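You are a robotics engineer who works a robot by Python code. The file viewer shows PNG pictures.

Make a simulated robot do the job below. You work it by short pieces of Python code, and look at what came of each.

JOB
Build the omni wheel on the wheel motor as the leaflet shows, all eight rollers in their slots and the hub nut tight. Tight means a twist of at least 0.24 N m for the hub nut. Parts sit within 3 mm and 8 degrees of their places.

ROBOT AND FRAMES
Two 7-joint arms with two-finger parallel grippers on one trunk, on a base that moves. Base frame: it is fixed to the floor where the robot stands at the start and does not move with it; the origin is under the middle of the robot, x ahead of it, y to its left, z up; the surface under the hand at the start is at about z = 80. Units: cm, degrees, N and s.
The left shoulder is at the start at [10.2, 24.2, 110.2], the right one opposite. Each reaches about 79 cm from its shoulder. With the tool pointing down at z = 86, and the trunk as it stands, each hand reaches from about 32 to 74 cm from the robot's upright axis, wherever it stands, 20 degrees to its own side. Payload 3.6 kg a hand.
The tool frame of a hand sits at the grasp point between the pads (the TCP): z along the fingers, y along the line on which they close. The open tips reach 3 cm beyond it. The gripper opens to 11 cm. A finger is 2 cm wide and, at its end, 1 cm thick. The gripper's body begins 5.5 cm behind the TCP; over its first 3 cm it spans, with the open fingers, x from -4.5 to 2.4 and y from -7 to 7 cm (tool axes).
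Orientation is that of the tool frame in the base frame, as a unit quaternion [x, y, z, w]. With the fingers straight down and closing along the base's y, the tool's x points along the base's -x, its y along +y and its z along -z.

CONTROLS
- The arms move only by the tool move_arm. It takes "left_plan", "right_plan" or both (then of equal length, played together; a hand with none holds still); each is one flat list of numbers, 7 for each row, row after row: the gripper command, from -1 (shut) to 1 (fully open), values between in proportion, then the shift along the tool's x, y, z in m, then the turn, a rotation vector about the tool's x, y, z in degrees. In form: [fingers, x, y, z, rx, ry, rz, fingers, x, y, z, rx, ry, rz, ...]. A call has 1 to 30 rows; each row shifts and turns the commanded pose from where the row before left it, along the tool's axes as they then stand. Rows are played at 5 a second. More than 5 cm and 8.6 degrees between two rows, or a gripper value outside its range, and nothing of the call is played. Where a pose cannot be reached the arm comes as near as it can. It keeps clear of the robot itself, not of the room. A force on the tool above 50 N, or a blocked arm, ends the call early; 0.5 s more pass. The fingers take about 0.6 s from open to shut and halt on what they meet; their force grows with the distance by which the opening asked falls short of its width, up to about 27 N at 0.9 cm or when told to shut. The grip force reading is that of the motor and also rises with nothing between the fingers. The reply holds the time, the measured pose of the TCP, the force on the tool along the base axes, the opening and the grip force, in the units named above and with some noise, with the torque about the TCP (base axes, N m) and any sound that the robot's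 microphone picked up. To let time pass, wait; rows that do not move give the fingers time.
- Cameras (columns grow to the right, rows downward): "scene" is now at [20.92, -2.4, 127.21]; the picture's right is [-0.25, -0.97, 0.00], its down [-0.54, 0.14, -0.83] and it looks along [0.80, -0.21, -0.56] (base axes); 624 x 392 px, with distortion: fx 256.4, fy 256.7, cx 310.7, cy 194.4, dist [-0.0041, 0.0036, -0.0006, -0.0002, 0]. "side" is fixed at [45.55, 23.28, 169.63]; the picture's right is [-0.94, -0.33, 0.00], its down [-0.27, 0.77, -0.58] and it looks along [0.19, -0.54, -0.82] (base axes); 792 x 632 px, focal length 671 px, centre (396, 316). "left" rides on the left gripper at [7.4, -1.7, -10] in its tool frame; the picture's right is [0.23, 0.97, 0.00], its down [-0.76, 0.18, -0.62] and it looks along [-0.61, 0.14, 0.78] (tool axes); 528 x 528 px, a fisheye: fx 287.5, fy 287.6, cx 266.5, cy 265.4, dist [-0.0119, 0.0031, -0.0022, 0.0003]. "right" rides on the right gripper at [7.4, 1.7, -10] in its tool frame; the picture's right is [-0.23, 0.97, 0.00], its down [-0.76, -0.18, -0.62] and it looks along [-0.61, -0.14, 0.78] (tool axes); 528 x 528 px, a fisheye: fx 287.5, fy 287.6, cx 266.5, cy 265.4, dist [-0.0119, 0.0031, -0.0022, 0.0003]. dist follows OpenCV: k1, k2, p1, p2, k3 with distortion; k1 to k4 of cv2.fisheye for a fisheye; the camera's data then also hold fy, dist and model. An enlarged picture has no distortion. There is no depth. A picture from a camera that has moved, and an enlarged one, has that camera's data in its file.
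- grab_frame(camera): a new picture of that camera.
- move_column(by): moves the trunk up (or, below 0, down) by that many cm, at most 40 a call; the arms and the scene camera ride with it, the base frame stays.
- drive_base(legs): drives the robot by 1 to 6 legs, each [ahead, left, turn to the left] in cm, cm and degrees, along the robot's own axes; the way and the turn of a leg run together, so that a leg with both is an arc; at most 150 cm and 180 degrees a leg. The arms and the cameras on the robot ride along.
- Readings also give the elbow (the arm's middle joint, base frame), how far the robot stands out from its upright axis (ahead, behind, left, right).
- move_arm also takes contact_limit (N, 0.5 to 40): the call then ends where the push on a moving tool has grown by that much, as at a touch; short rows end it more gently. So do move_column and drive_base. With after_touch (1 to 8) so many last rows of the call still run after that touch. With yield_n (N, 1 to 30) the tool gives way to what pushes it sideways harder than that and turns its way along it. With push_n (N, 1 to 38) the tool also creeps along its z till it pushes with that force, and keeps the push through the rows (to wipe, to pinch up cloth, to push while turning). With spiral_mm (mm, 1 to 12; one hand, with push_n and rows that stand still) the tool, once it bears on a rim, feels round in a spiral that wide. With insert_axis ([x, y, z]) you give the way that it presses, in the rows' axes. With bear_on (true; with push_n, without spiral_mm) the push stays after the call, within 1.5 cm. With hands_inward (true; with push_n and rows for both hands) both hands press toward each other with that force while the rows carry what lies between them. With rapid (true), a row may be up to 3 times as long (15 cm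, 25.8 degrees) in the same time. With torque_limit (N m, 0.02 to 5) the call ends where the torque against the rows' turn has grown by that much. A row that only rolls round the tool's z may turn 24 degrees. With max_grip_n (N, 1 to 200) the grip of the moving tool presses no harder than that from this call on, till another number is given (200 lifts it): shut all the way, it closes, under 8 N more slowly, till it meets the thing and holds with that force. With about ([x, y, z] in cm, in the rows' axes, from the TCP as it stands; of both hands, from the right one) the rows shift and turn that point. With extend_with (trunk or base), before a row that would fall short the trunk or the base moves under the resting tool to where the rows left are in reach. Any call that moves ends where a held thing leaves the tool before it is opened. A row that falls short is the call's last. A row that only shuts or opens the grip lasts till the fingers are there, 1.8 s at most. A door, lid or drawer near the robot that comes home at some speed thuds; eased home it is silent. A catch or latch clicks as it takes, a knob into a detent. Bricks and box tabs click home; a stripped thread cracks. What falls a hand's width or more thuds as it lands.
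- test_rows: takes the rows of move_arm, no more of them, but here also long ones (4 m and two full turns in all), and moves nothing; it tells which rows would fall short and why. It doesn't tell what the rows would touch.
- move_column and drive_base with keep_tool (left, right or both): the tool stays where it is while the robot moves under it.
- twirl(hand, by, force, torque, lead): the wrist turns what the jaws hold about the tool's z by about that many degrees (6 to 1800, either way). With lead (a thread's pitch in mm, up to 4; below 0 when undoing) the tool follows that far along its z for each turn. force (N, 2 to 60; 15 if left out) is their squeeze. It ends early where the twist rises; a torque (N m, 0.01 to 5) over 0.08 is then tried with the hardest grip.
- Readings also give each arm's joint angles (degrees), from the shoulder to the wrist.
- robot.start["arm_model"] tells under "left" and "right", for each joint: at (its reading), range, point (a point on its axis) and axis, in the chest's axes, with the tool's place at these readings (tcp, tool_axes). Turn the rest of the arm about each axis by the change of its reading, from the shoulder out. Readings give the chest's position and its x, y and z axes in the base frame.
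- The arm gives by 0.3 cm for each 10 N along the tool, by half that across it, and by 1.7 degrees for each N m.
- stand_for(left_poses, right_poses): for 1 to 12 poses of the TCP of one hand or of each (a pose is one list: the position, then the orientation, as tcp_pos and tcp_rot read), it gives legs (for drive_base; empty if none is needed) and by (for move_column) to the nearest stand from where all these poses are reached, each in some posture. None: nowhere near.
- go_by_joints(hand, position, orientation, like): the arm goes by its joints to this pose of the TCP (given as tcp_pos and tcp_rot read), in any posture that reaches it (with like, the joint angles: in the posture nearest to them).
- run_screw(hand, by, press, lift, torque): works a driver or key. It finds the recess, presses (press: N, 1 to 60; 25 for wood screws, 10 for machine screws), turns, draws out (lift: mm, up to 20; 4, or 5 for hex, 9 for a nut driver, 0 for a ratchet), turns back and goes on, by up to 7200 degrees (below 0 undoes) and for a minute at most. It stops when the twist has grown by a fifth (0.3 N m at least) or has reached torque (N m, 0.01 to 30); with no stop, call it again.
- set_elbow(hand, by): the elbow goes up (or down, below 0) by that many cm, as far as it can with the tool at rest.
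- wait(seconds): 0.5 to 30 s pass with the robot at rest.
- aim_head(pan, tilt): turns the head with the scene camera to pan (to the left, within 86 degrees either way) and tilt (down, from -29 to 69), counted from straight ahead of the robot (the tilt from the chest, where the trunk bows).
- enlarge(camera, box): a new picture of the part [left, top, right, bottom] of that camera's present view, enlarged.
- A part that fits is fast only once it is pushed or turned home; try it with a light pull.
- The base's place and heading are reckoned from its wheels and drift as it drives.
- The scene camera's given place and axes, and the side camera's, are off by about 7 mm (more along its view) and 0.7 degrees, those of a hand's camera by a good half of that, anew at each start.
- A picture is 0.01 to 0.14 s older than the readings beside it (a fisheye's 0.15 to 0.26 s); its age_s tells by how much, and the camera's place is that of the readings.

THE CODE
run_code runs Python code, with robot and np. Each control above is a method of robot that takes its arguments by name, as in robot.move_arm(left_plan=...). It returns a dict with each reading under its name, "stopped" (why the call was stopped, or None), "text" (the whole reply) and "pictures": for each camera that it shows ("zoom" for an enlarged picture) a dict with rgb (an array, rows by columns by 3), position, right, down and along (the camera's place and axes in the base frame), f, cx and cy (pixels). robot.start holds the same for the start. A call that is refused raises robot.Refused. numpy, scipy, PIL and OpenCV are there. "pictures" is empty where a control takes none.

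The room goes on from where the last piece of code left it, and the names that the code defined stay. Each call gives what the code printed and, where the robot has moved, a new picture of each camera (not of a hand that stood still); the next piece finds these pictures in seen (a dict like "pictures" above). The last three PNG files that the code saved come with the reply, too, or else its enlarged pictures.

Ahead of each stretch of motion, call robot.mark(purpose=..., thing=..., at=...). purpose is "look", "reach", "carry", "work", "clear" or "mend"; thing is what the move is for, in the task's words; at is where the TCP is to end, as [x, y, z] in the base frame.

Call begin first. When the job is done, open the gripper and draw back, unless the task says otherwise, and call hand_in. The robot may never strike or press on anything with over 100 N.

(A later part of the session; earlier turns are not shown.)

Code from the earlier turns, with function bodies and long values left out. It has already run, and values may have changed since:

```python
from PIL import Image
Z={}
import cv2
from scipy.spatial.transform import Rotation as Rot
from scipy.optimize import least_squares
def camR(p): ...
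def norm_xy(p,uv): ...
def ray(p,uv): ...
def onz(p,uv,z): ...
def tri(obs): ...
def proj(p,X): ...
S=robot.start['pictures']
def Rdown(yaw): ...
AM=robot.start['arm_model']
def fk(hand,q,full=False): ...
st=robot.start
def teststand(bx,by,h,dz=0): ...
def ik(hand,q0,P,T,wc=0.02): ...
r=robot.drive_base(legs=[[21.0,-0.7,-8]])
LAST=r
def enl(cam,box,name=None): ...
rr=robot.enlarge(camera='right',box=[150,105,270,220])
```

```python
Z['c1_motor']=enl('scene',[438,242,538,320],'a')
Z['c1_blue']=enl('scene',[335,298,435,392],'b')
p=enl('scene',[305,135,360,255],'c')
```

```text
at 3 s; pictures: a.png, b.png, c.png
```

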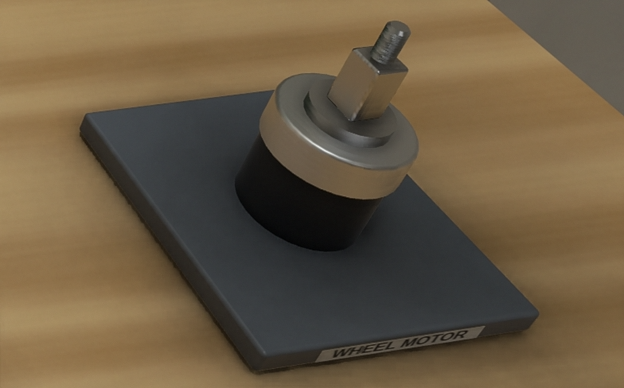

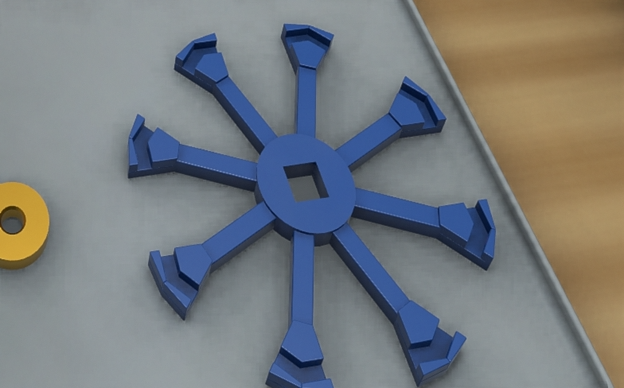

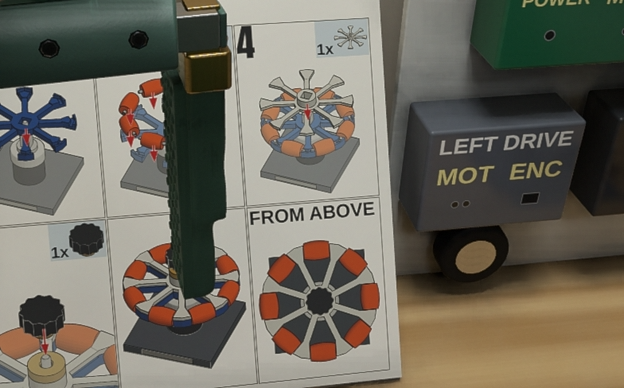

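```python
OBS={
'PNL':{'s_motor':(473,568),'r_motor':(444,86),'r1_plate':(444,95),'c1_motor':(263,357)},
'PFL':{'s_motor':(109,388),'r_motor':(465,361),'r1_plate':(495,458),'c1_motor':(86,114)},
'PNR':{'s_motor':(670,300),'r_motor':(66,81),'r1_plate':(68,151),'c1_motor':(538,314)},
'PFR':{'s_motor':(320,138),'r1_plate':(187,493)},
'stud':{'s_motor':(426,83),'r_motor':(206,463),'r1_motor':(209,440),'c1_motor':(398,28)},
'bA':{'s_blue':(378,267),'r1_blue':(193,362),'c1_blue':(316,162)},
'bB':{'s_blue':(426,294),'r1_blue':(200,327),'c1_blue':(329,197)},
'bC':{'s_blue':(397,336),'r1_blue':(230,322),'c1_blue':(295,202)},
'bD':{'s_blue':(347,309),'r1_blue':(222,358),'c1_blue':(284,166)},
'sqNL':{'s_motor':(432,151),'r_motor':(238,404),'r1_motor':(265,340),'c1_motor':(378,73)},
'sqNR':{'s_motor':(454,123),'r_motor':(195,403),'r1_motor':(180,347),'c1_motor':(408,69)},
'sqFL':{'s_motor':(388,132),'r_motor':(246,434),'r1_motor':(289,422),'c1_motor':(353,49)},
'sqNLb':{'s_motor':(423,218),'r_motor':(258,341),'r1_motor':(298,266),'c1_motor':(352,121)},
}
for k,o in OBS.items():
    print(k,*tri([(Z[a],b) for a,b in o.items()]),'| r1+c1',*(tri([(Z[a],b) for a,b in o.items() if a[1]=='1']) if len(o)>2 else []))
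def rect(p,c,z,half,yaw=0,n=800):
    # top view: up = direction yaw, left = yaw+90
    g=(np.arange(n)-n/2+.5)*2*half/n
    U,V=np.meshgrid(-g,-g,indexing='ij')
    ca,sa=np.cos(np.radians(yaw)),np.sin(np.radians(yaw))
    X=np.stack([c[0]+ca*U-sa*V,c[1]+sa*U+ca*V,np.full_like(U,z)],-1)
    uv=proj(p,X.reshape(-1,3)).reshape(n,n,2).astype(np.float32)-0.5
    return cv2.remap(p['rgb'],uv[...,0],uv[...,1],cv2.INTER_CUBIC)
c=onz(Z['s_blue'],(387,301.5),81.4)
Image.fromarray(rect(Z['s_blue'],c,81.4,8,-14.2,960)).save('a.png')
Z['s_tip']=enl('side',[405,395,445,425],'b')
Z['c1_tip']=enl('scene',[392,360,430,392],'c')
```

```text
PNL [ 54.683 -46.793  81.7  ] [0.571 0.101 0.18  0.394] | r1+c1 [ 54.369 -46.744  81.959] [0.109 0.109]
PFL [ 66.279 -49.833  81.436] [0.579 0.128 0.224 0.478] | r1+c1 [ 65.691 -49.594  82.037] [0.102 0.102]
PNR [ 51.853 -58.171  81.766] [0.595 0.121 0.157 0.413] | r1+c1 [ 51.559 -58.034  82.017] [0.146 0.146]
PFR [ 63.724 -61.616  80.935] [0.366 0.366] | r1+c1
stud [ 59.102 -54.066  92.002] [0.542 0.126 0.231 0.404] | r1+c1 [ 58.633 -53.731  92.49 ] [0.073 0.073]
bA [ 57.712 -28.133  81.66 ] [0.521 0.239 0.369] | r1+c1 [ 57.363 -28.199  82.011] [0.062 0.062]
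bB [ 56.353 -27.783  81.659] [0.512 0.215 0.373] | r1+c1 [ 56.028 -27.849  81.978] [0.081 0.081]
bC [ 56.699 -26.403  81.624] [0.488 0.227 0.334] | r1+c1 [ 56.386 -26.473  81.929] [0.053 0.053]
bD [ 58.083 -26.768  81.628] [0.522 0.251 0.375] | r1+c1 [ 57.723 -26.86   82.021] [0.049 0.049]
sqNL [ 58.577 -53.249  90.411] [0.516 0.12  0.206 0.377] | r1+c1 [ 58.163 -52.96   90.874] [0.079 0.079]
sqNR [ 58.254 -54.416  90.443] [0.551 0.132 0.235 0.387] | r1+c1 [ 57.81  -54.06   90.974] [0.069 0.069]
sqFL [ 59.855 -53.596  90.325] [0.567 0.133 0.243 0.414] | r1+c1 [ 59.36  -53.247  90.863] [0.072 0.072]
sqNLb [ 58.52  -53.208  87.83 ] [0.568 0.117 0.216 0.409] | r1+c1 [ 58.092 -52.918  88.315] [0.101 0.101]
at 3 s; pictures: a.png, b.png, c.png
```

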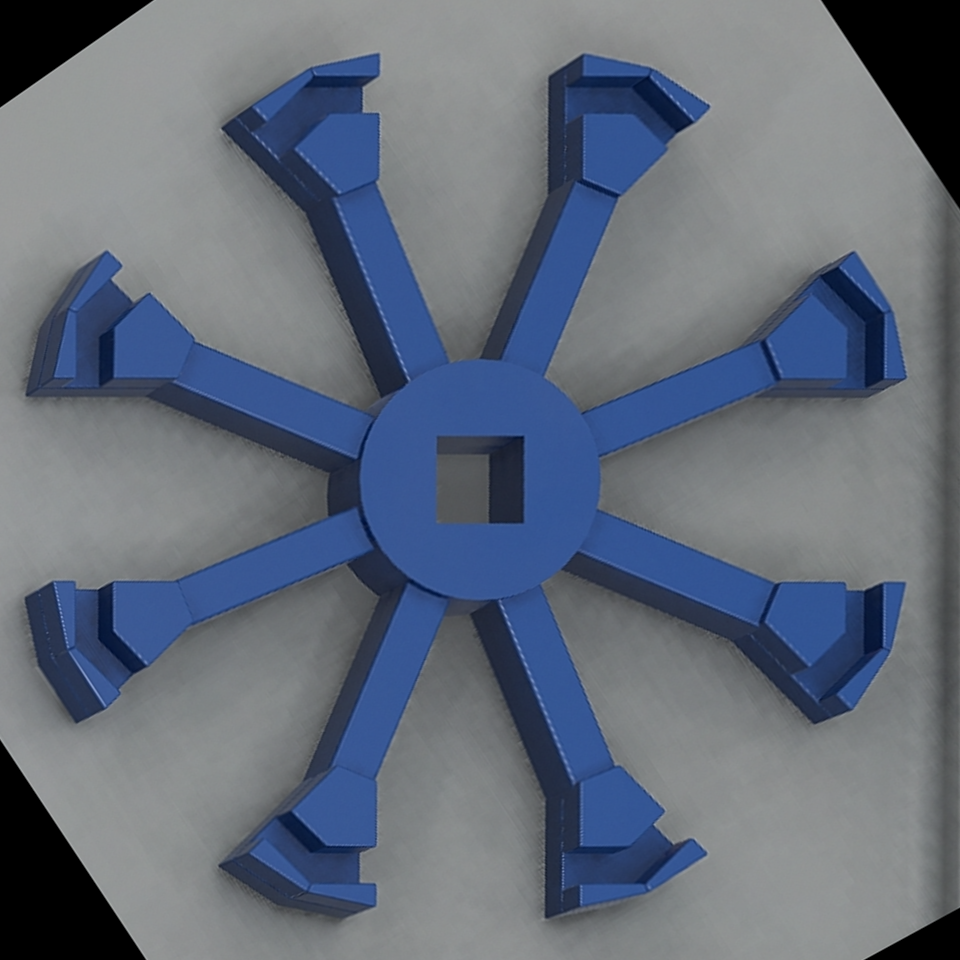

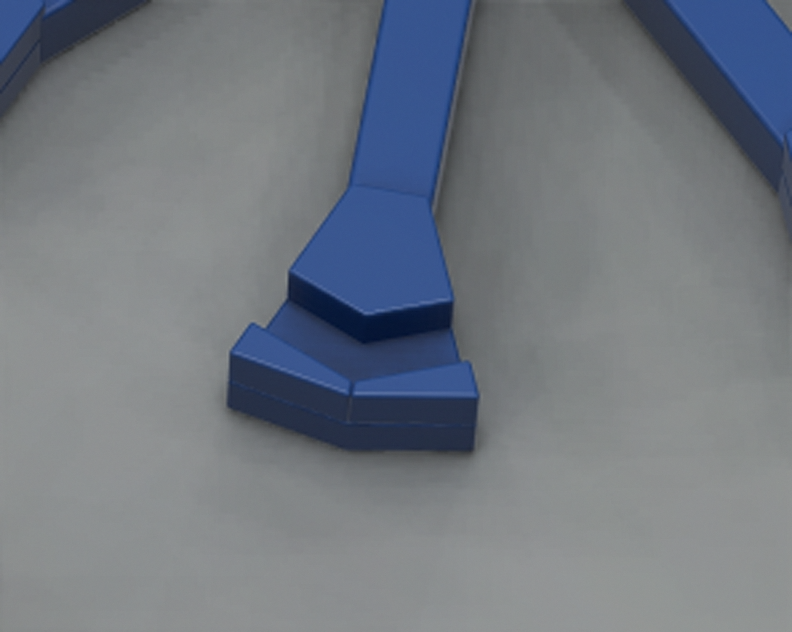

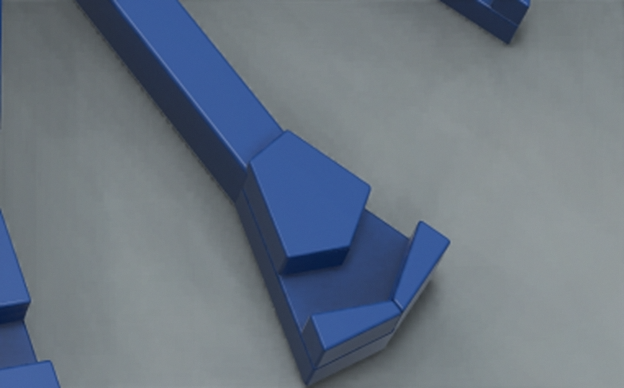

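```python
Z['r1_fL']=enl('right',[120,222,200,302],'a')
Z['r1_fR']=enl('right',[352,175,432,255],'b')
Z['s1_f']=enl('side',[420,130,510,220],'c')
def TR(r,h='right'): return np.array(r[h+'_tcp_pos'],float),Rot.from_quat(r[h+'_tcp_rot'])
P,R=TR(LAST)
for k,y in (('r1_fL',-5.5),('r1_fR',5.5)):
    print(proj(Z[k],P+R.apply([[1,y,3],[-1,y,3],[0,y,0]])))
print(R.inv().apply(Z['r1_fL']['position']-P), R.inv().as_matrix()@camR(Z['r1_fL']))
print(LAST['right_tcp_rot'],LAST['right_tcp_pos'],Z['r1_fL']['position'],Z['r1_fL']['right'],LAST['pictures'].keys(),seen['right']['position'],seen['right']['right'])
for i in range(3):
    g=robot.grab_frame(camera='right');print(g['text'],g['pictures']['right']['position'],g['pictures']['right']['right'])
```

```text
[[311.437  72.376]
 [400.787 239.566]
 [260.145 363.378]]
[[112.75  137.53 ]
 [111.046 320.172]
 [221.989 395.542]]
[ 7.288  1.654 -9.92 ] [[-0.226 -0.763 -0.606]
 [ 0.974 -0.176 -0.141]
 [ 0.001 -0.622  0.783]]
[0.071, 0.997, 0.0, 0.0] [57.35, -45.74, 106.88] [ 50.37 -43.07 116.8 ] [ 0.361  0.932 -0.001] dict_keys([]) [ 50.37 -43.07 116.8 ] [ 0.361  0.932 -0.001]
taken [ 50.37 -43.07 116.8 ] [ 0.361  0.932 -0.001]
taken [ 50.37 -43.07 116.8 ] [ 0.361  0.932 -0.001]
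taken [ 50.37 -43.07 116.8 ] [ 0.361  0.932 -0.001]
at 3 s; pictures: a.png, b.png, c.png
```

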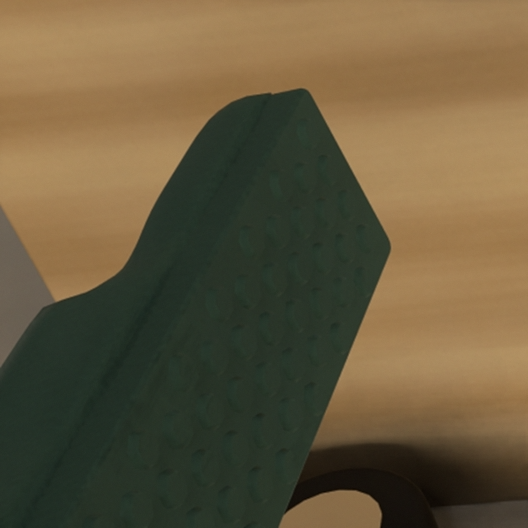

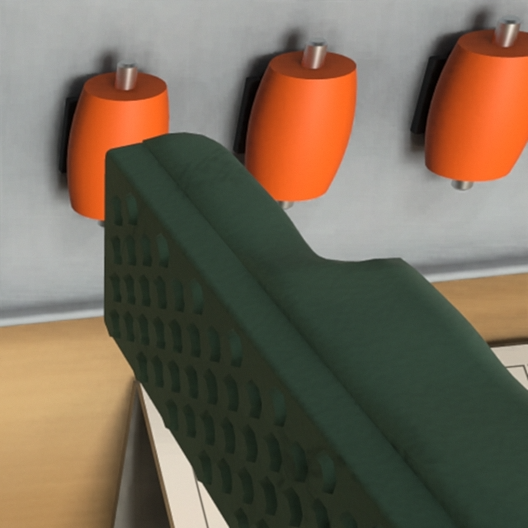

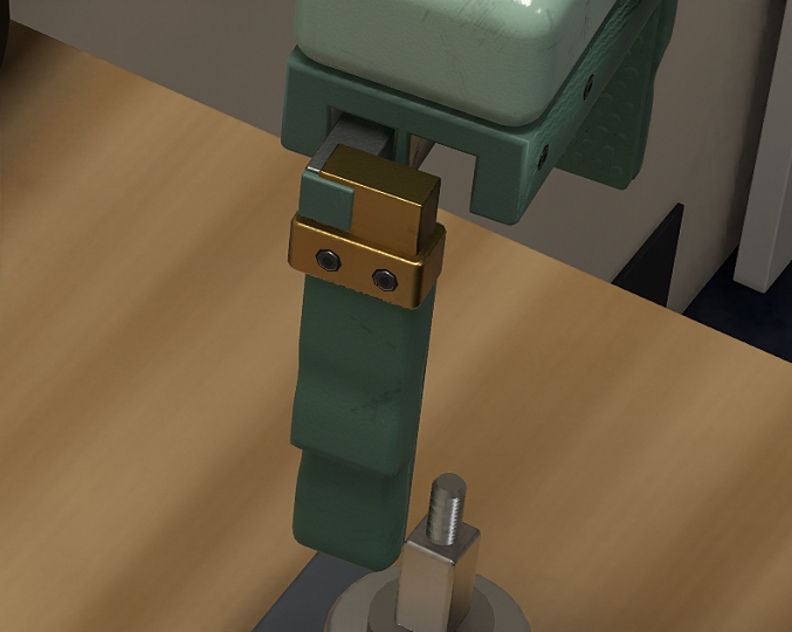

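```python
RM=Rot.from_quat(st['right_tcp_rot']).inv().as_matrix()@camR(S['right'])
PM=np.array([7.35,1.7,-10.0])
def toolpose(p):
    Rt=camR(p)@RM.T
    return np.array(p['position'])-Rt@PM,Rot.from_matrix(Rt)
def yawtilt(R):
    e=(R*Rot.from_quat([0,1,0,0]).inv()).as_euler('zyx',degrees=True);return e
print(toolpose(seen['right'])[0],yawtilt(toolpose(seen['right'])[1]))
def G(w): return float(np.clip(2*w/11-1,-1,1))
def mkpath(P0,R0,wps,R1,w0,w1,vmax=4.0,acc=1.3,rad=4.0,rot_span=(0,1),grip_span=(0,1),n=None):
    # polyline with rounded corners, eased speed; returns list of (P,R,w)
    pts=[np.array(P0,float)]+[np.array(w,float) for w in wps];D=[pts[0]]
    for i in range(1,len(pts)-1):
        a,b,c=pts[i-1],pts[i],pts[i+1];la,lc=np.linalg.norm(a-b),np.linalg.norm(c-b)
        p=b+(a-b)/la*min(rad,la*.5);q=b+(c-b)/lc*min(rad,lc*.5)
        for t in np.linspace(0,1,20): D.append((1-t)**2*p+2*t*(1-t)*b+t*t*q)
    D.append(pts[-1]);D=np.array(D);s=np.r_[0,np.cumsum(np.linalg.norm(np.diff(D,axis=0),axis=1))];L=s[-1]
    rv=(R1*R0.inv()).as_rotvec()
    def sample(n):
        k=np.arange(n)+.5;v=np.minimum(np.minimum(k,n-k)*acc,vmax);f=np.cumsum(v)/v.sum();out=[]
        for x in f:
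            P=np.array([np.interp(x*L,s,D[:,j]) for j in range(3)])
            a=np.clip((x-rot_span[0])/(rot_span[1]-rot_span[0]),0,1);b=np.clip((x-grip_span[0])/(grip_span[1]-grip_span[0]),0,1)
            out.append((P,Rot.from_rotvec(rv*a)*R0,w0+(w1-w0)*b))
        return out,v.sum()
    if n: return sample(n)[0]
    for n in range(1,61):
        out,cap=sample(n)
        Rs=[R0]+[o[1] for o in out]
        if cap>=L and max(np.degrees((b*a.inv()).magnitude()) for a,b in zip(Rs,Rs[1:]))<8.0: return out
def rows(P0,R0,path):
    o=[];P,R=np.array(P0,float),R0
    for P1,R1,w in path:
        o+=[G(w),*(R.inv().apply(P1-P)/100),*(R.inv()*R1).as_rotvec(degrees=True)];P,R=P1,R1
    return [float(x) for x in o]
YAW=-14.3
P0,R0=toolpose(seen['right'])
pr=mkpath(P0,R0,[[57.0,-27.4,94]],Rdown(YAW),11,10,n=12)
PL,RL=TR(LAST,'left');RL=Rdown(-8.2)
pl=mkpath(PL,RL,[[61,26,112.6]],Rdown(10),11,11,n=12)
print(robot.test_rows(left_plan=rows(PL,RL,pl),right_plan=rows(P0,R0,pr))['text'])
```

```text
[ 57.391 -45.791 106.79 ] [-8.103  0.09  -0.012]
every row is in reach
at 3 s; pictures: scene, side
```

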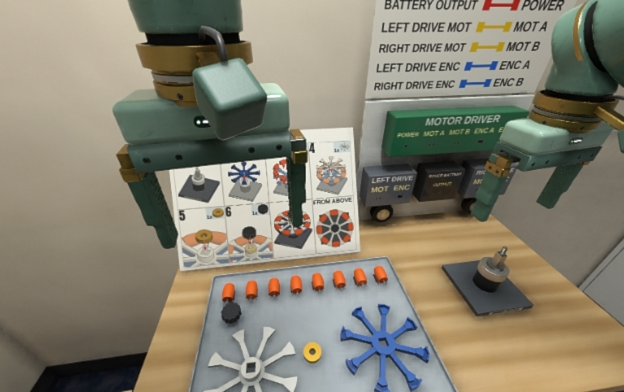

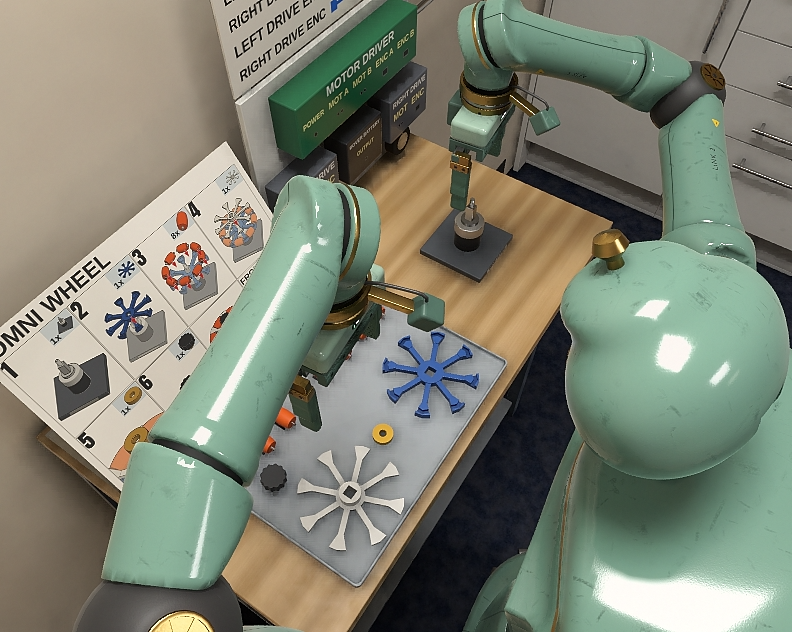

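```python
Z['l1_white']=enl('left',[222,65,338,178]);Z['l1_nut']=enl('left',[240,172,305,237]);Z['l1_blue']=enl('left',[85,40,190,145])
Z['r1_roll']=enl('right',[355,150,470,230])
pr=mkpath(P0,R0,[[57.0,-27.4,92]],Rdown(YAW),11,9.6,n=12)
robot.mark(purpose='reach',thing='blue wheel hub',at=[57.0,-27.4,83.8])
LAST=robot.move_arm(left_plan=rows(PL,RL,pl),right_plan=rows(P0,R0,pr))
print(LAST['text'],LAST['pictures'].keys())
g=robot.grab_frame(camera='right')['pictures']['right'];P,R=toolpose(g);print(P,yawtilt(R))
```

```text
t: 6.2
left_tcp_pos: [61.0, 26.03, 112.54]
left_tcp_rot: [-0.086, 0.996, -0.002, 0.001]
left_contact_force: [1.0, 0.3, -0.7]
left_torque: [0.0, 0.02, 0.03]
left_gripper_width: 11.02
left_finger_force: 0.0
left_joint angles: [159.0, 72.1, -108.1, 121.4, -113.3, 143.6, -165.8]
left_elbow: [45.94, 48.12, 120.0]
right_tcp_pos: [56.98, -27.48, 91.84]
right_tcp_rot: [0.122, 0.992, -0.003, -0.002]
right_contact_force: [-0.1, 0.0, 0.2]
right_torque: [-0.01, 0.01, -0.01]
right_gripper_width: 9.68
right_finger_force: 0.1
right_joint angles: [103.9, 53.7, -89.1, 132.7, 127.3, -111.0, 121.0]
right_elbow: [44.83, -53.53, 110.55]
left joints allow a turn about the tool's z of: [0.0, -350.0]
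right joints allow a turn about the tool's z of: [80.0, -330.0]
trunk travel left (down, up): [-22.0, 54.3]
robot x, y, heading: [20.78, -2.11, -8.3]
stands out: [45.1, 31.2, 60.0, 53.8]
chest position: [29.05, -3.27, 110.66]
chest axes: [[0.9636, -0.1379, -0.2292], [0.1416, 0.9899, -0.0001], [0.2269, -0.0324, 0.9734]]
head pan, tilt: [-14.4, 34.0] dict_keys([])
[ 56.97  -27.365  91.926] [-14.223   0.21   -0.18 ]
at 6 s; pictures: scene, right, left, side, 037_zoom.png, 038_zoom.png, 039_zoom.png
```

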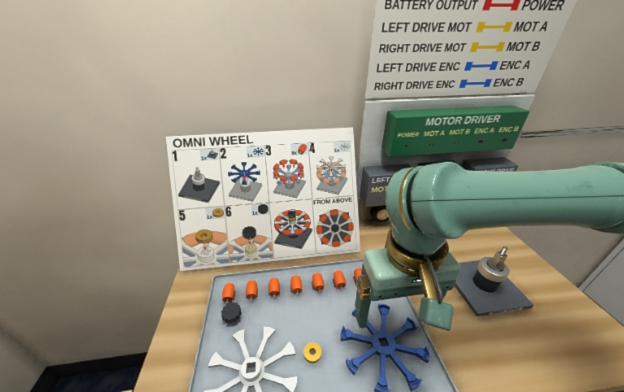

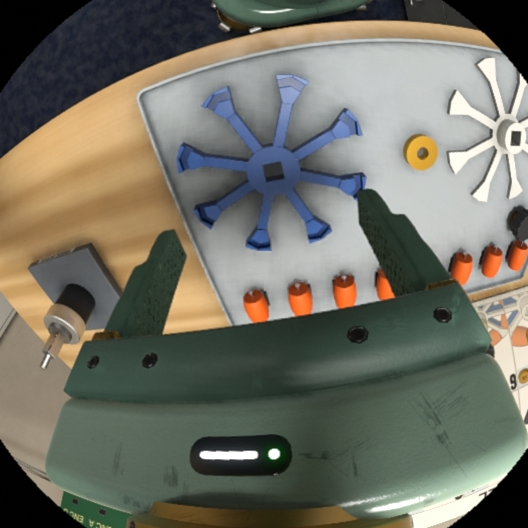

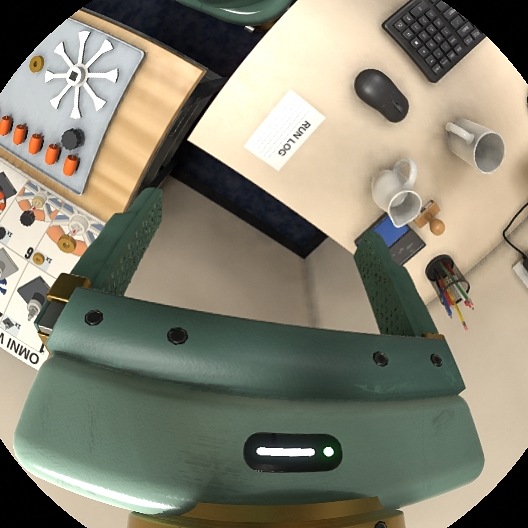

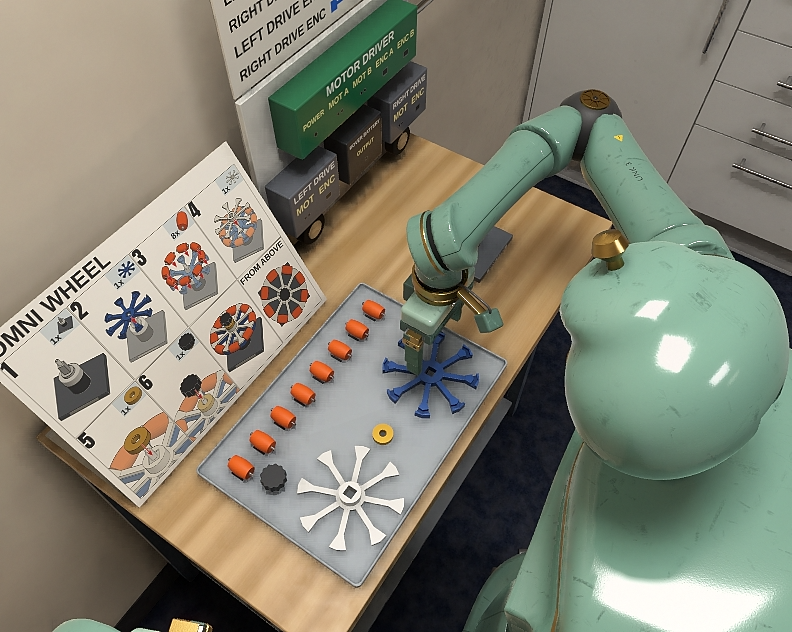

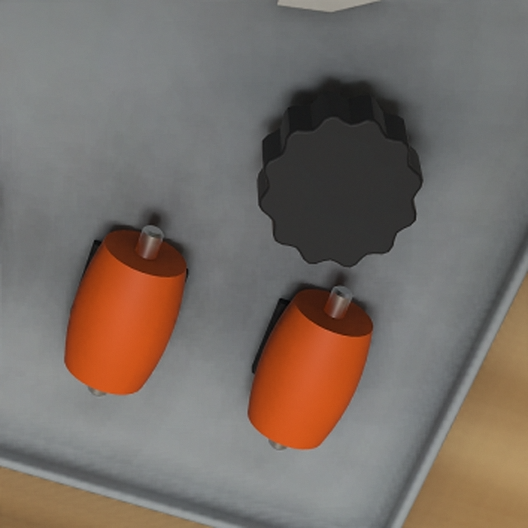

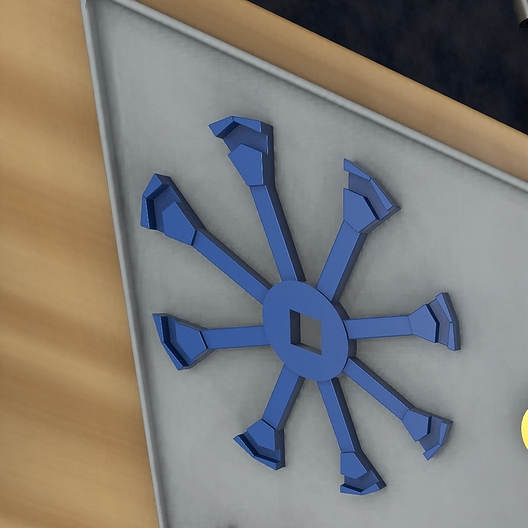

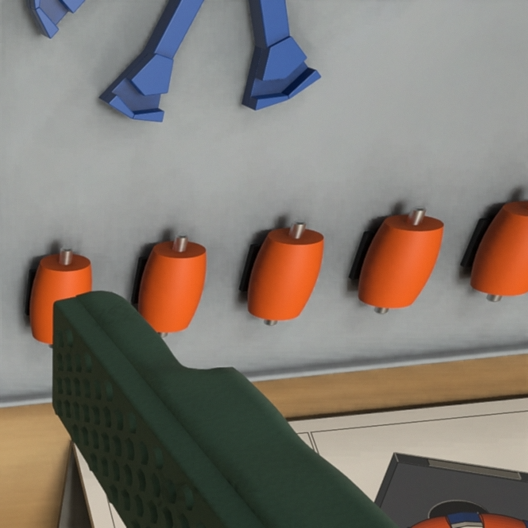

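```python
Z['r2_blue']=enl('right',[172,68,372,258],'a')
Z['r2_motor']=enl('right',[25,240,130,375],'b')
Z['r2_hole']=enl('right',[242,140,304,202],'c')
```

```text
at 6 s; pictures: a.png, b.png, c.png
```

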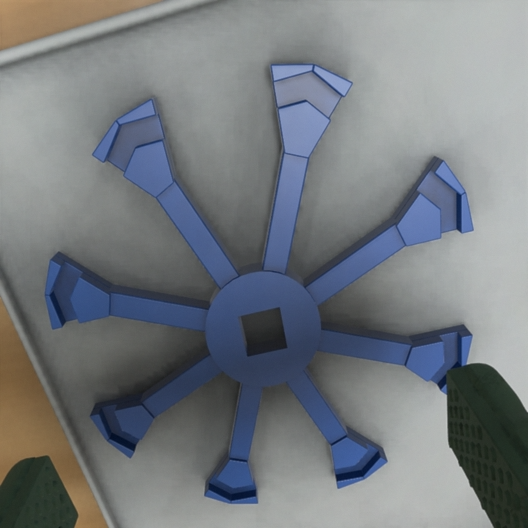

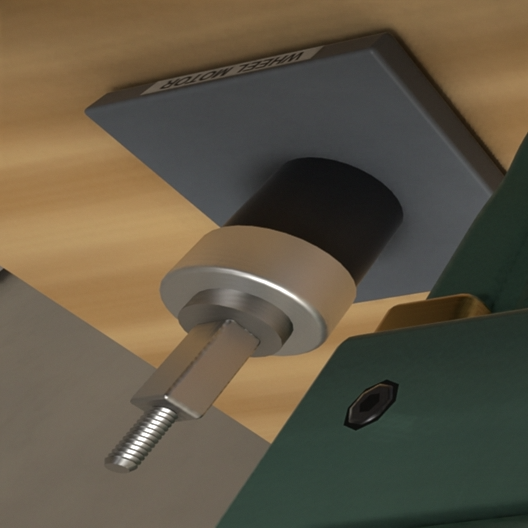

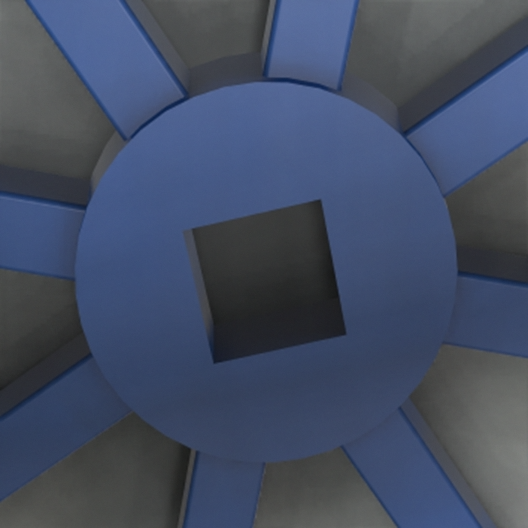

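```python
Z['r2_fL']=enl('right',[128,220,208,300],'a')
Z['r2_fR']=enl('right',[340,175,420,255],'b')
p=enl('scene',[165,125,365,272],'c')
```

```text
at 6 s; pictures: a.png, b.png, c.png
```

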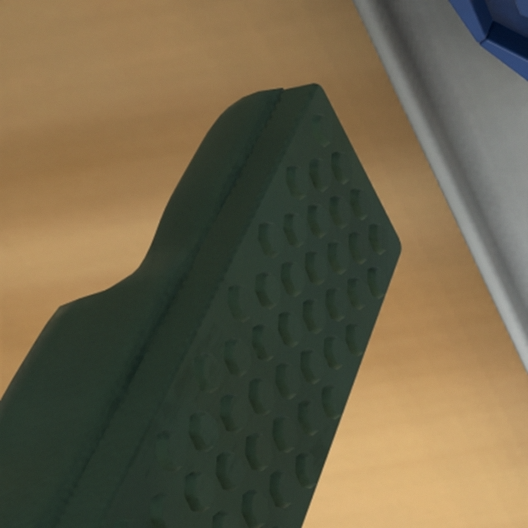

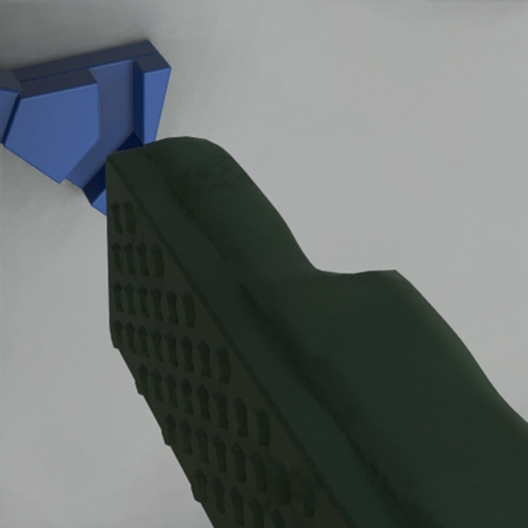

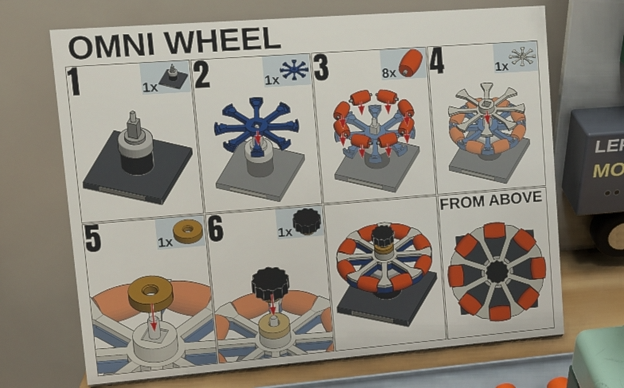

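```python
OBS['bA']['r2_hole']=(214.5,363.5);OBS['bB']['r2_hole']=(183,231);OBS['bC']['r2_hole']=(321.5,199);OBS['bD']['r2_hole']=(346,334)
OBS['PNL']['r2_motor']=(369,47);OBS['PNR']['r2_motor']=(85,111);OBS['stud']['r2_motor']=(119,468)
OBS['sqNL']['r2_motor']=(165,397);OBS['sqNR']['r2_motor']=(131,406);OBS['sqFL']['r2_motor']=(199,419);OBS['sqNLb']['r2_motor']=(231,319)
BL={'r2_blue':[(257,503),(338,488),(387,461),None,(473,335),(473,231),(444,161),(353,83),(273,65),(152,99),(92,155),(51,259),(53,329),(90,416),(130,458),(205,496)],
's_blue':[(188,123),(115,215),(95,291),(121,409),(173,476),(290,547),(384,565),(522,539),(598,490),(667,389),(680,312),(643,198),(590,134),(476,72),(389,58),(262,80)],
'r1_blue':[(147,501),(206,493),(251,472),(312,415),(346,365),(378,277),(376,218),(342,148),(299,125),(214,139),(160,177),(93,261),(70,321),(60,403),(74,447),(112,490)],
'c1_blue':[(283,24),(215,33),(175,56),(137,114),(128,165),(149,251),(184,310),None,None,(424,379),(465,337),(494,258),(486,199),(445,119),(407,77),(334,36)]}
FING=[('r1_fL',11.0,-1,(306,87),(392,247)),('r1_fR',11.0,1,(105,150),(104,328)),('r2_fL',9.65,-1,(319,82),(402,248)),('r2_fR',9.65,1,(106,154),(110,340))]
def camof(k): return {'s':'side','c':'scene','r':'right','l':'left'}[k[0]]
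def corr(p,x):
    q=dict(p);R=camR(p);q['position']=np.array(p['position'])+R@x[:3];R=R@Rot.from_rotvec(x[3:6],degrees=True).as_matrix()
    q['right'],q['down'],q['along']=R.T;return q
def Rz(a): return Rot.from_euler('z',a,degrees=True).as_matrix()
names=list(OBS)
def unpack(x):
    return dict(right=x[0:6],side=x[6:12],scene=x[12:18]),x[18:21],x[21:27],x[27],dict(zip(names,x[28:].reshape(-1,3)))
def res(x,verbose=False):
    C,od,b,fw,Pt=unpack(x);o=[]
    cams={}
    def cam(k):
        if k not in cams:
            q=corr(Z[k],C[camof(k)])
            if k[:2] in('r_','c_'):
                M=Rz(od[2]);q['position']=M@q['position']+[od[0],od[1],0]
                for a in('right','down','along'):q[a]=M@q[a]
            cams[k]=q
        return cams[k]
    for n in names:
        for k,uv in OBS[n].items():
            e=proj(cam(k),Pt[n])[0]-uv;o+=list(e/(1 if n[0]=='b' else 2))
            if verbose and np.abs(e).max()>2:print(n,k,e)
    X=np.array([b[:3]+Rz(b[3]+45*(i//2))@[b[4],b[5]*(-1,1)[i%2],0] for i in range(16)])
    for k,l in BL.items():
        uv=proj(cam(k),X);e=np.array([uv[i]-l[i] for i in range(16) if l[i]]);o+=list(e.ravel()/.7)
        if verbose:print(k,e.std(),np.abs(e).max())
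    for k,w,s,a,bb in FING:
        P,R=toolpose(Z[k]);e=proj(cam(k),P+R.apply([[fw,s*w/2,3],[-fw,s*w/2,3]]))-[a,bb];o+=list(e.ravel()/2.5)
        if verbose:print(k,e.ravel())
    o+=list(x[0:3]/.3)+list(x[3:6]/.3)+list(x[6:9]/1.)+list(x[9:12]/.7)+list(x[12:15]/.7)+list(x[15:18]/.5)+list(od/[.5,.5,.5])+[(fw-1)/.05]
    return np.array(o)
x0=np.r_[np.zeros(21),57,-27.4,81.5,-14.2,7.08,1.7,1,np.concatenate([tri([(Z[a],b) for a,b in OBS[n].items()])[0] for n in names])]
sol=least_squares(res,x0,loss='soft_l1');res(sol.x,True)
CAL,od,b,fw,Pt=unpack(sol.x);print(CAL,od,b,fw)
for n in names:print(n,Pt[n])
sd=np.sqrt(np.diag(np.linalg.inv(sol.jac.T@sol.jac)));print(sd[:28])
```

```text
PNL r2_motor [1.901 2.377]
sqNL s_motor [-2.057  0.061]
sqNR r2_motor [-1.774 -2.145]
sqNLb s_motor [-1.499  2.021]
r2_blue 0.47791109721623465 1.3275658642948542
s_blue 0.8237173346096771 2.3036491005381095
r1_blue 0.9210338735400531 2.5750452839901925
c1_blue 1.0863624914366492 3.749774473374657
r1_fL [-2.362 -0.15  -0.402  2.326]
r1_fR [ 2.336  0.     1.387 -1.088]
r2_fL [ 0.9   -1.03   2.967  0.666]
r2_fR [-2.522  1.176 -2.382 -2.228]
{'right': array([-0.1  , -0.138,  0.134, -0.064,  0.449,  0.121]), 'side': array([ 0.422,  0.401, -0.328, -0.144, -0.002,  0.116]), 'scene': array([-0.583,  1.009, -0.129,  0.739, -0.133, -0.01 ])} [-0.267  0.041 -0.045] [ 57.144 -26.817  81.121 -14.495   7.106   1.706] 0.975126248567401
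PNL [ 54.644 -46.624  81.009]
PFL [ 66.261 -49.558  81.002]
PNR [ 51.84  -58.206  80.899]
PFR [ 63.334 -61.035  81.045]
stud [ 59.034 -53.941  91.509]
bA [ 57.652 -27.696  81.181]
bB [ 56.262 -27.348  81.131]
bC [ 56.611 -25.932  81.157]
bD [ 58.017 -26.301  81.155]
sqNL [ 58.552 -53.149  89.828]
sqNR [ 58.218 -54.311  89.873]
sqFL [ 59.789 -53.442  89.831]
sqNLb [ 58.526 -53.109  87.162]
[0.031 0.025 0.033 0.088 0.101 0.046 0.261 0.252 0.163 0.137 0.145 0.084 0.15  0.22  0.128 0.237 0.16  0.109 0.228 0.248 0.241 0.024 0.02  0.052 0.086 0.012
 0.005 0.011]
at 6 s; pictures: none, as the robot has not moved
```

```python
BLUE0=b.copy()
def C(p,cam=None): return corr(p,CAL[cam or p['cam']])
def now():
    g=robot.grab_frame(camera='right')['pictures']['right'];return toolpose(g)
LOG=[]
WCMD=9.6
def report(r,tgt=None):
    P,R=now();LOG.append((r,P,R))
    print('t',r['t'],'stop',r['stopped'],'| P',P,'yaw/tilt',yawtilt(R),'| tcp',r['right_tcp_pos'],'F',r['right_contact_force'],'T',r['right_torque'],'w',r['right_gripper_width'],'gf',r['right_finger_force'],'q',r['right_joint angles'])
    if tgt is not None: print('   err',P-tgt)
    ex=[l for l in r['text'].split('\n') if not l.startswith(('t:','left_','right_tcp','right_contact_force','right_torque','right_gripper','right_finger','right_joint','right_elbow','trunk','robot x','stands','chest','head','left joints'))]
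    if ex: print('   ',ex)
def go(wps,yaw,w=None,hold=0,kw={},**a):
    global LAST,WCMD
    P0,R0=now();w=WCMD if w is None else w
    R1=yaw if isinstance(yaw,Rot) else (R0 if yaw is None else Rdown(yaw))
    path=mkpath(P0,R0,wps,R1,WCMD,w,**a);path+=[path[-1]]*hold
    LAST=robot.move_arm(right_plan=rows(P0,R0,path),**kw);WCMD=w
    report(LAST,np.array(wps[-1]));return LAST
def grip(w,n=1,**kw):
    global LAST,WCMD
    LAST=robot.move_arm(right_plan=[G(w),0,0,0,0,0,0]*n,**kw);WCMD=w;report(LAST);return LAST
robot.mark(purpose='reach',thing='blue wheel hub',at=[57.14,-26.82,83.4])
go([[57.14,-26.82,88],[57.14,-26.82,83.4]],-14.5,w=9.0,vmax=2.2,acc=0.9)
```

```text
t 8.0 stop None | P [ 57.258 -26.653  84.524] yaw/tilt [-14.588  -0.36   -0.037] | tcp [57.15, -26.58, 84.49] F [-2.8, -1.3, 31.8] T [-0.04, 0.26, -0.08] w 9.08 gf 0.0 q [91.7, 52.0, -91.8, 130.5, 110.2, -104.4, 118.2]
   err [0.118 0.167 1.124]
    ["right joints allow a turn about the tool's z of: [60.0, -310.0]"]
at 8 s; pictures: scene, right, side
```

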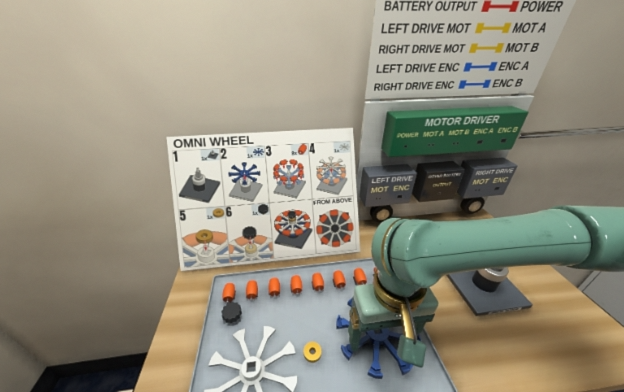

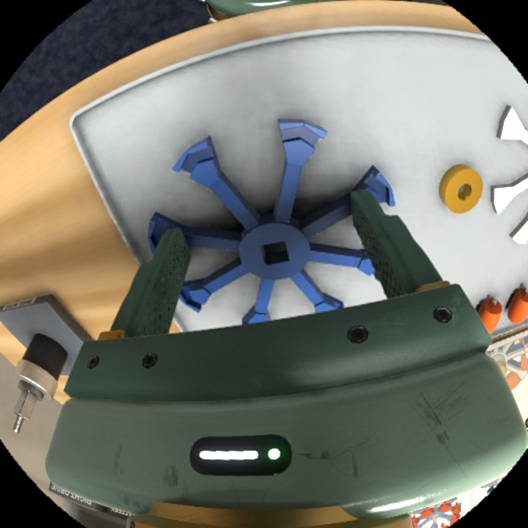

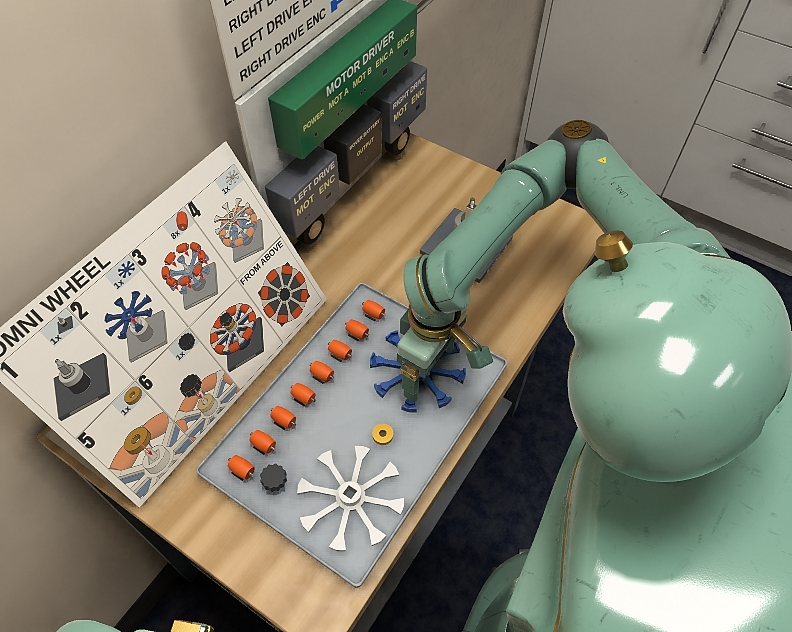

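```python
print(LAST['text'])
Z['r3_blue']=enl('right',[140,110,400,335],'a')
p=enl('side',[360,310,490,425],'b')
p=enl('scene',[325,295,445,392],'c')
P0,R0=np.array([56.97,-27.365,91.926]),Rdown(-14.2)
for q in mkpath(P0,R0,[[57.14,-26.82,88],[57.14,-26.82,83.4]],Rdown(-14.5),9.6,9,vmax=2.2,acc=.9):print(q[0],q[2])
```

```text
t: 8.0
left_tcp_pos: [60.78, 26.09, 112.51]
left_tcp_rot: [-0.086, 0.996, -0.001, 0.001]
left_contact_force: [0.1, -1.2, -1.0]
left_torque: [-0.01, 0.01, 0.02]
left_gripper_width: 11.02
left_finger_force: 0.0
left_joint angles: [158.8, 72.1, -108.2, 121.5, -113.3, 143.5, -165.7]
left_elbow: [45.94, 48.12, 120.0]
right_tcp_pos: [57.15, -26.58, 84.49]
right_tcp_rot: [0.126, 0.992, 0.0, 0.003]
right_contact_force: [-2.8, -1.3, 31.8]
right_torque: [-0.04, 0.26, -0.08]
right_gripper_width: 9.08
right_finger_force: 0.0
right_joint angles: [91.7, 52.0, -91.8, 130.5, 110.2, -104.4, 118.2]
right_elbow: [45.27, -53.09, 105.89]
right joints allow a turn about the tool's z of: [60.0, -310.0]
trunk travel left (down, up): [-22.0, 54.3]
robot x, y, heading: [20.77, -2.11, -8.3]
stands out: [45.0, 31.2, 60.1, 53.1]
chest position: [28.83, -3.15, 110.7]
chest axes: [[0.964, -0.1382, -0.2272], [0.1417, 0.9899, -0.0008], [0.225, -0.0315, 0.9739]]
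head pan, tilt: [-14.4, 34.0]
[ 56.986 -27.313  91.552] 9.573529411764705
[ 57.035 -27.157  90.431] 9.494117647058824
[ 57.103 -26.94   88.599] 9.364705882352942
[ 57.135 -26.835  86.757] 9.235294117647058
[ 57.14  -26.82   84.911] 9.105882352941176
[ 57.14  -26.82   83.778] 9.026470588235295
[ 57.14 -26.82  83.4 ] 9.0
at 8 s; pictures: a.png, b.png, c.png
```

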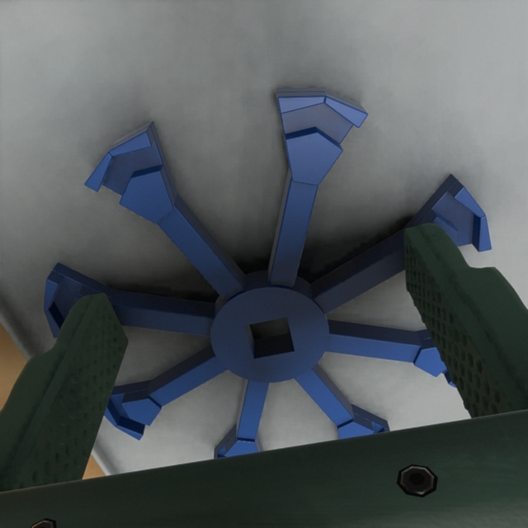

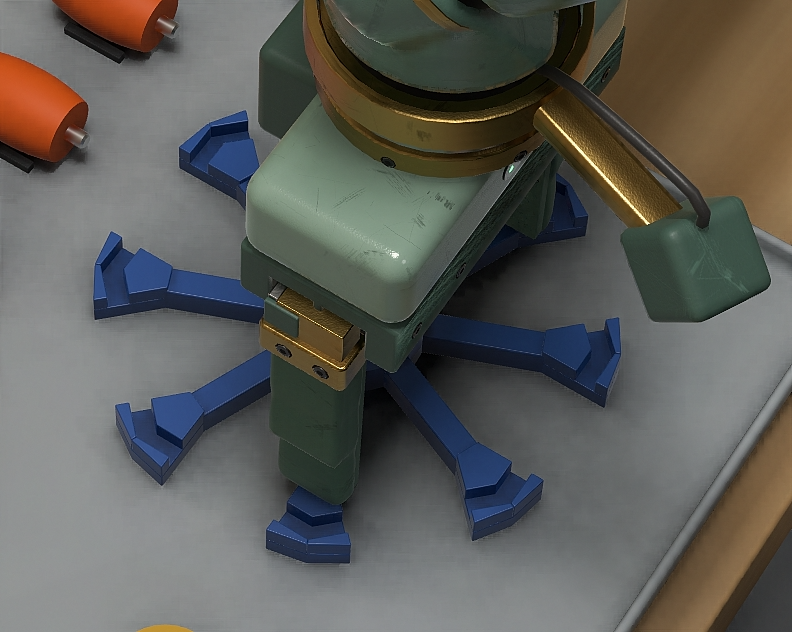

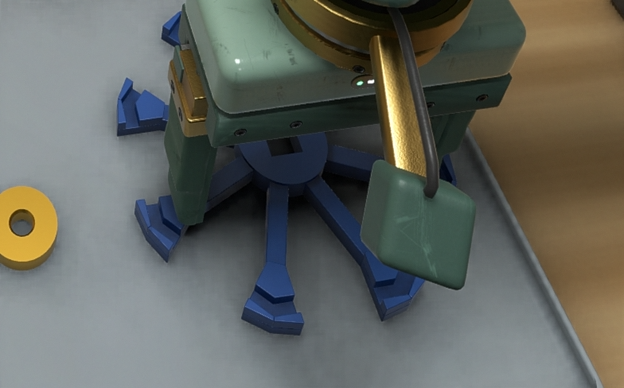

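```python
def hubpts(P,R): return P+R.apply(np.array([Rz(45*(i//2))@[BLUE0[4],BLUE0[5]*(-1,1)[i%2],0] for i in range(16)]+[[.72,-.72,.03],[-.72,-.72,.03],[-.72,.72,.03],[.72,.72,.03]]))
def fithub(obs,x0):
    def f(x):
        X=hubpts(x[:3],Rot.from_euler('zyx',x[3:],degrees=True))
        return np.concatenate([(proj(C(p),X[list(d)])-np.array(list(d.values()))).ravel() for p,d in obs])
    s=least_squares(f,x0,loss='soft_l1');return s.x,s.fun
print(fithub([(Z['r3_blue'],{5:(491,250),6:(464,187),7:(369,114),8:(279,97),9:(147,131),10:(84,183),11:(47,279),14:(140,439),16:(254,358),17:(249,324),18:(287,317),19:(294,351)})],[59,-27,81.2,-14.5,0,0]))
for q in ([103.9,53.7,-89.1,132.7,127.3,-111.0,121.0],[91.7,52.0,-91.8,130.5,110.2,-104.4,118.2],[91.7,52.0,-91.8,130.5,118,-107,119],[97,52.0,-91.8,130.5,110.2,-104.4,118.2]):
    P,T=fk('right',q);print(np.array(LAST['chest position'])+np.array(LAST['chest axes']).T@P)
```

```text
(array([ 59.361, -27.167,  81.164, -14.625,   0.145,   0.132]), array([ 0.401, -0.848,  0.365, -0.242, -0.142,  0.29 , -0.034,  0.293, -0.124,  0.049,  0.861,  0.72 , -0.108, -0.982, -0.937,  0.066,  0.049, -0.124, -4.671,
        1.177, -0.058, -0.033,  0.5  , -0.518]))
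[ 56.769 -27.319  92.115]
[ 57.079 -26.726  84.528]
[ 54.828 -26.595  84.652]
[ 59.311 -27.042  87.355]
at 8 s; pictures: none, as the robot has not moved
```

```python
for k in Z: Z[k]['cam']=camof(k)
print(tri([(C(Z['r2_blue']),(306,100)),(C(Z['r3_blue']),(314,132))]),tri([(C(Z['r2_blue']),(273,65)),(C(Z['r3_blue']),(279,97))]))
Z['r3_fL']=enl('right',[135,200,215,280],'a')
Z['r3_fR']=enl('right',[330,160,410,240],'b')
Z['c3_f']=enl('scene',[338,332,372,362],'c')
```

```text
(array([ 51.001, -23.341,  92.139]), array([0.11, 0.11])) (array([ 50.513, -23.486,  93.427]), array([0.245, 0.245]))
at 8 s; pictures: a.png, b.png, c.png
```

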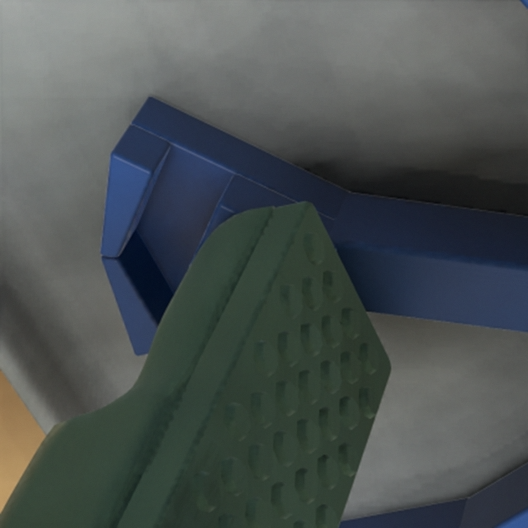

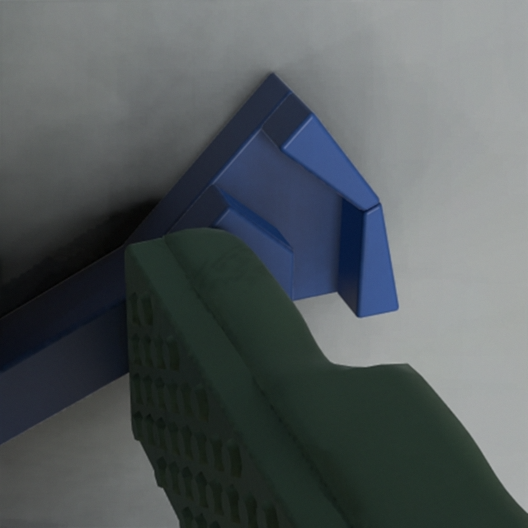

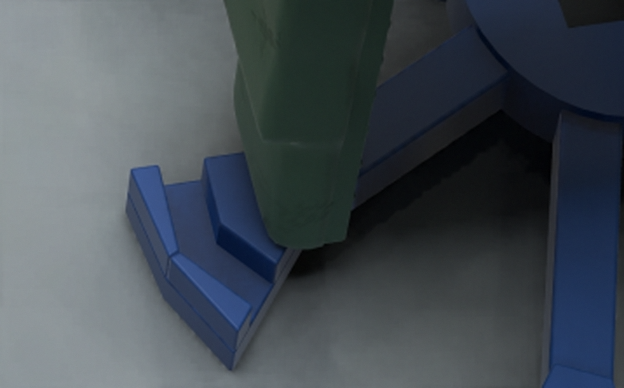

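```python
for n,a,bb in [('finger',(126,247),(346,240)),('inner',(228,208),(275,262)),('outer',(315,116),(238,330)),('outer2',(399,310),(131,168)),('bottom',(273,72),(233,370)),('apex',(292,248),(219,227))]:
    print(n,tri([(C(Z['r3_fR']),a),(C(Z['c3_f']),bb)]),onz(C(Z['r3_fR']),a,81.16))
P,R=toolpose(Z['r3_fR']);print(P+R.apply([.975,4.54,3]),proj(C(Z['r3_fR']),P+R.apply([.975,4.54,3])))
Z['s3_f']=enl('side',[395,385,430,415],'a')
```

```text
finger (array([ 57.576, -21.978,  81.227]), array([0.065, 0.065])) [ 57.683 -21.992  81.16 ]
inner (array([ 57.736, -21.029,  81.081]), array([0.053, 0.053])) [ 57.75  -21.055  81.16 ]
outer (array([ 57.19 , -20.155,  81.168]), array([0.068, 0.068])) [ 57.268 -20.164  81.16 ]
outer2 (array([ 59.454, -19.84 ,  81.175]), array([0.058, 0.058])) [ 59.528 -19.853  81.16 ]
bottom (array([ 57.168, -20.17 ,  80.099]), array([0.049, 0.049])) [ 56.714 -20.404  81.16 ]
apex (array([ 58.409, -20.585,  81.056]), array([0.062, 0.062])) [ 58.414 -20.622  81.16 ]
[ 57.476 -22.015  81.523] [[126.902 245.903]]
at 8 s; pictures: a.png
```

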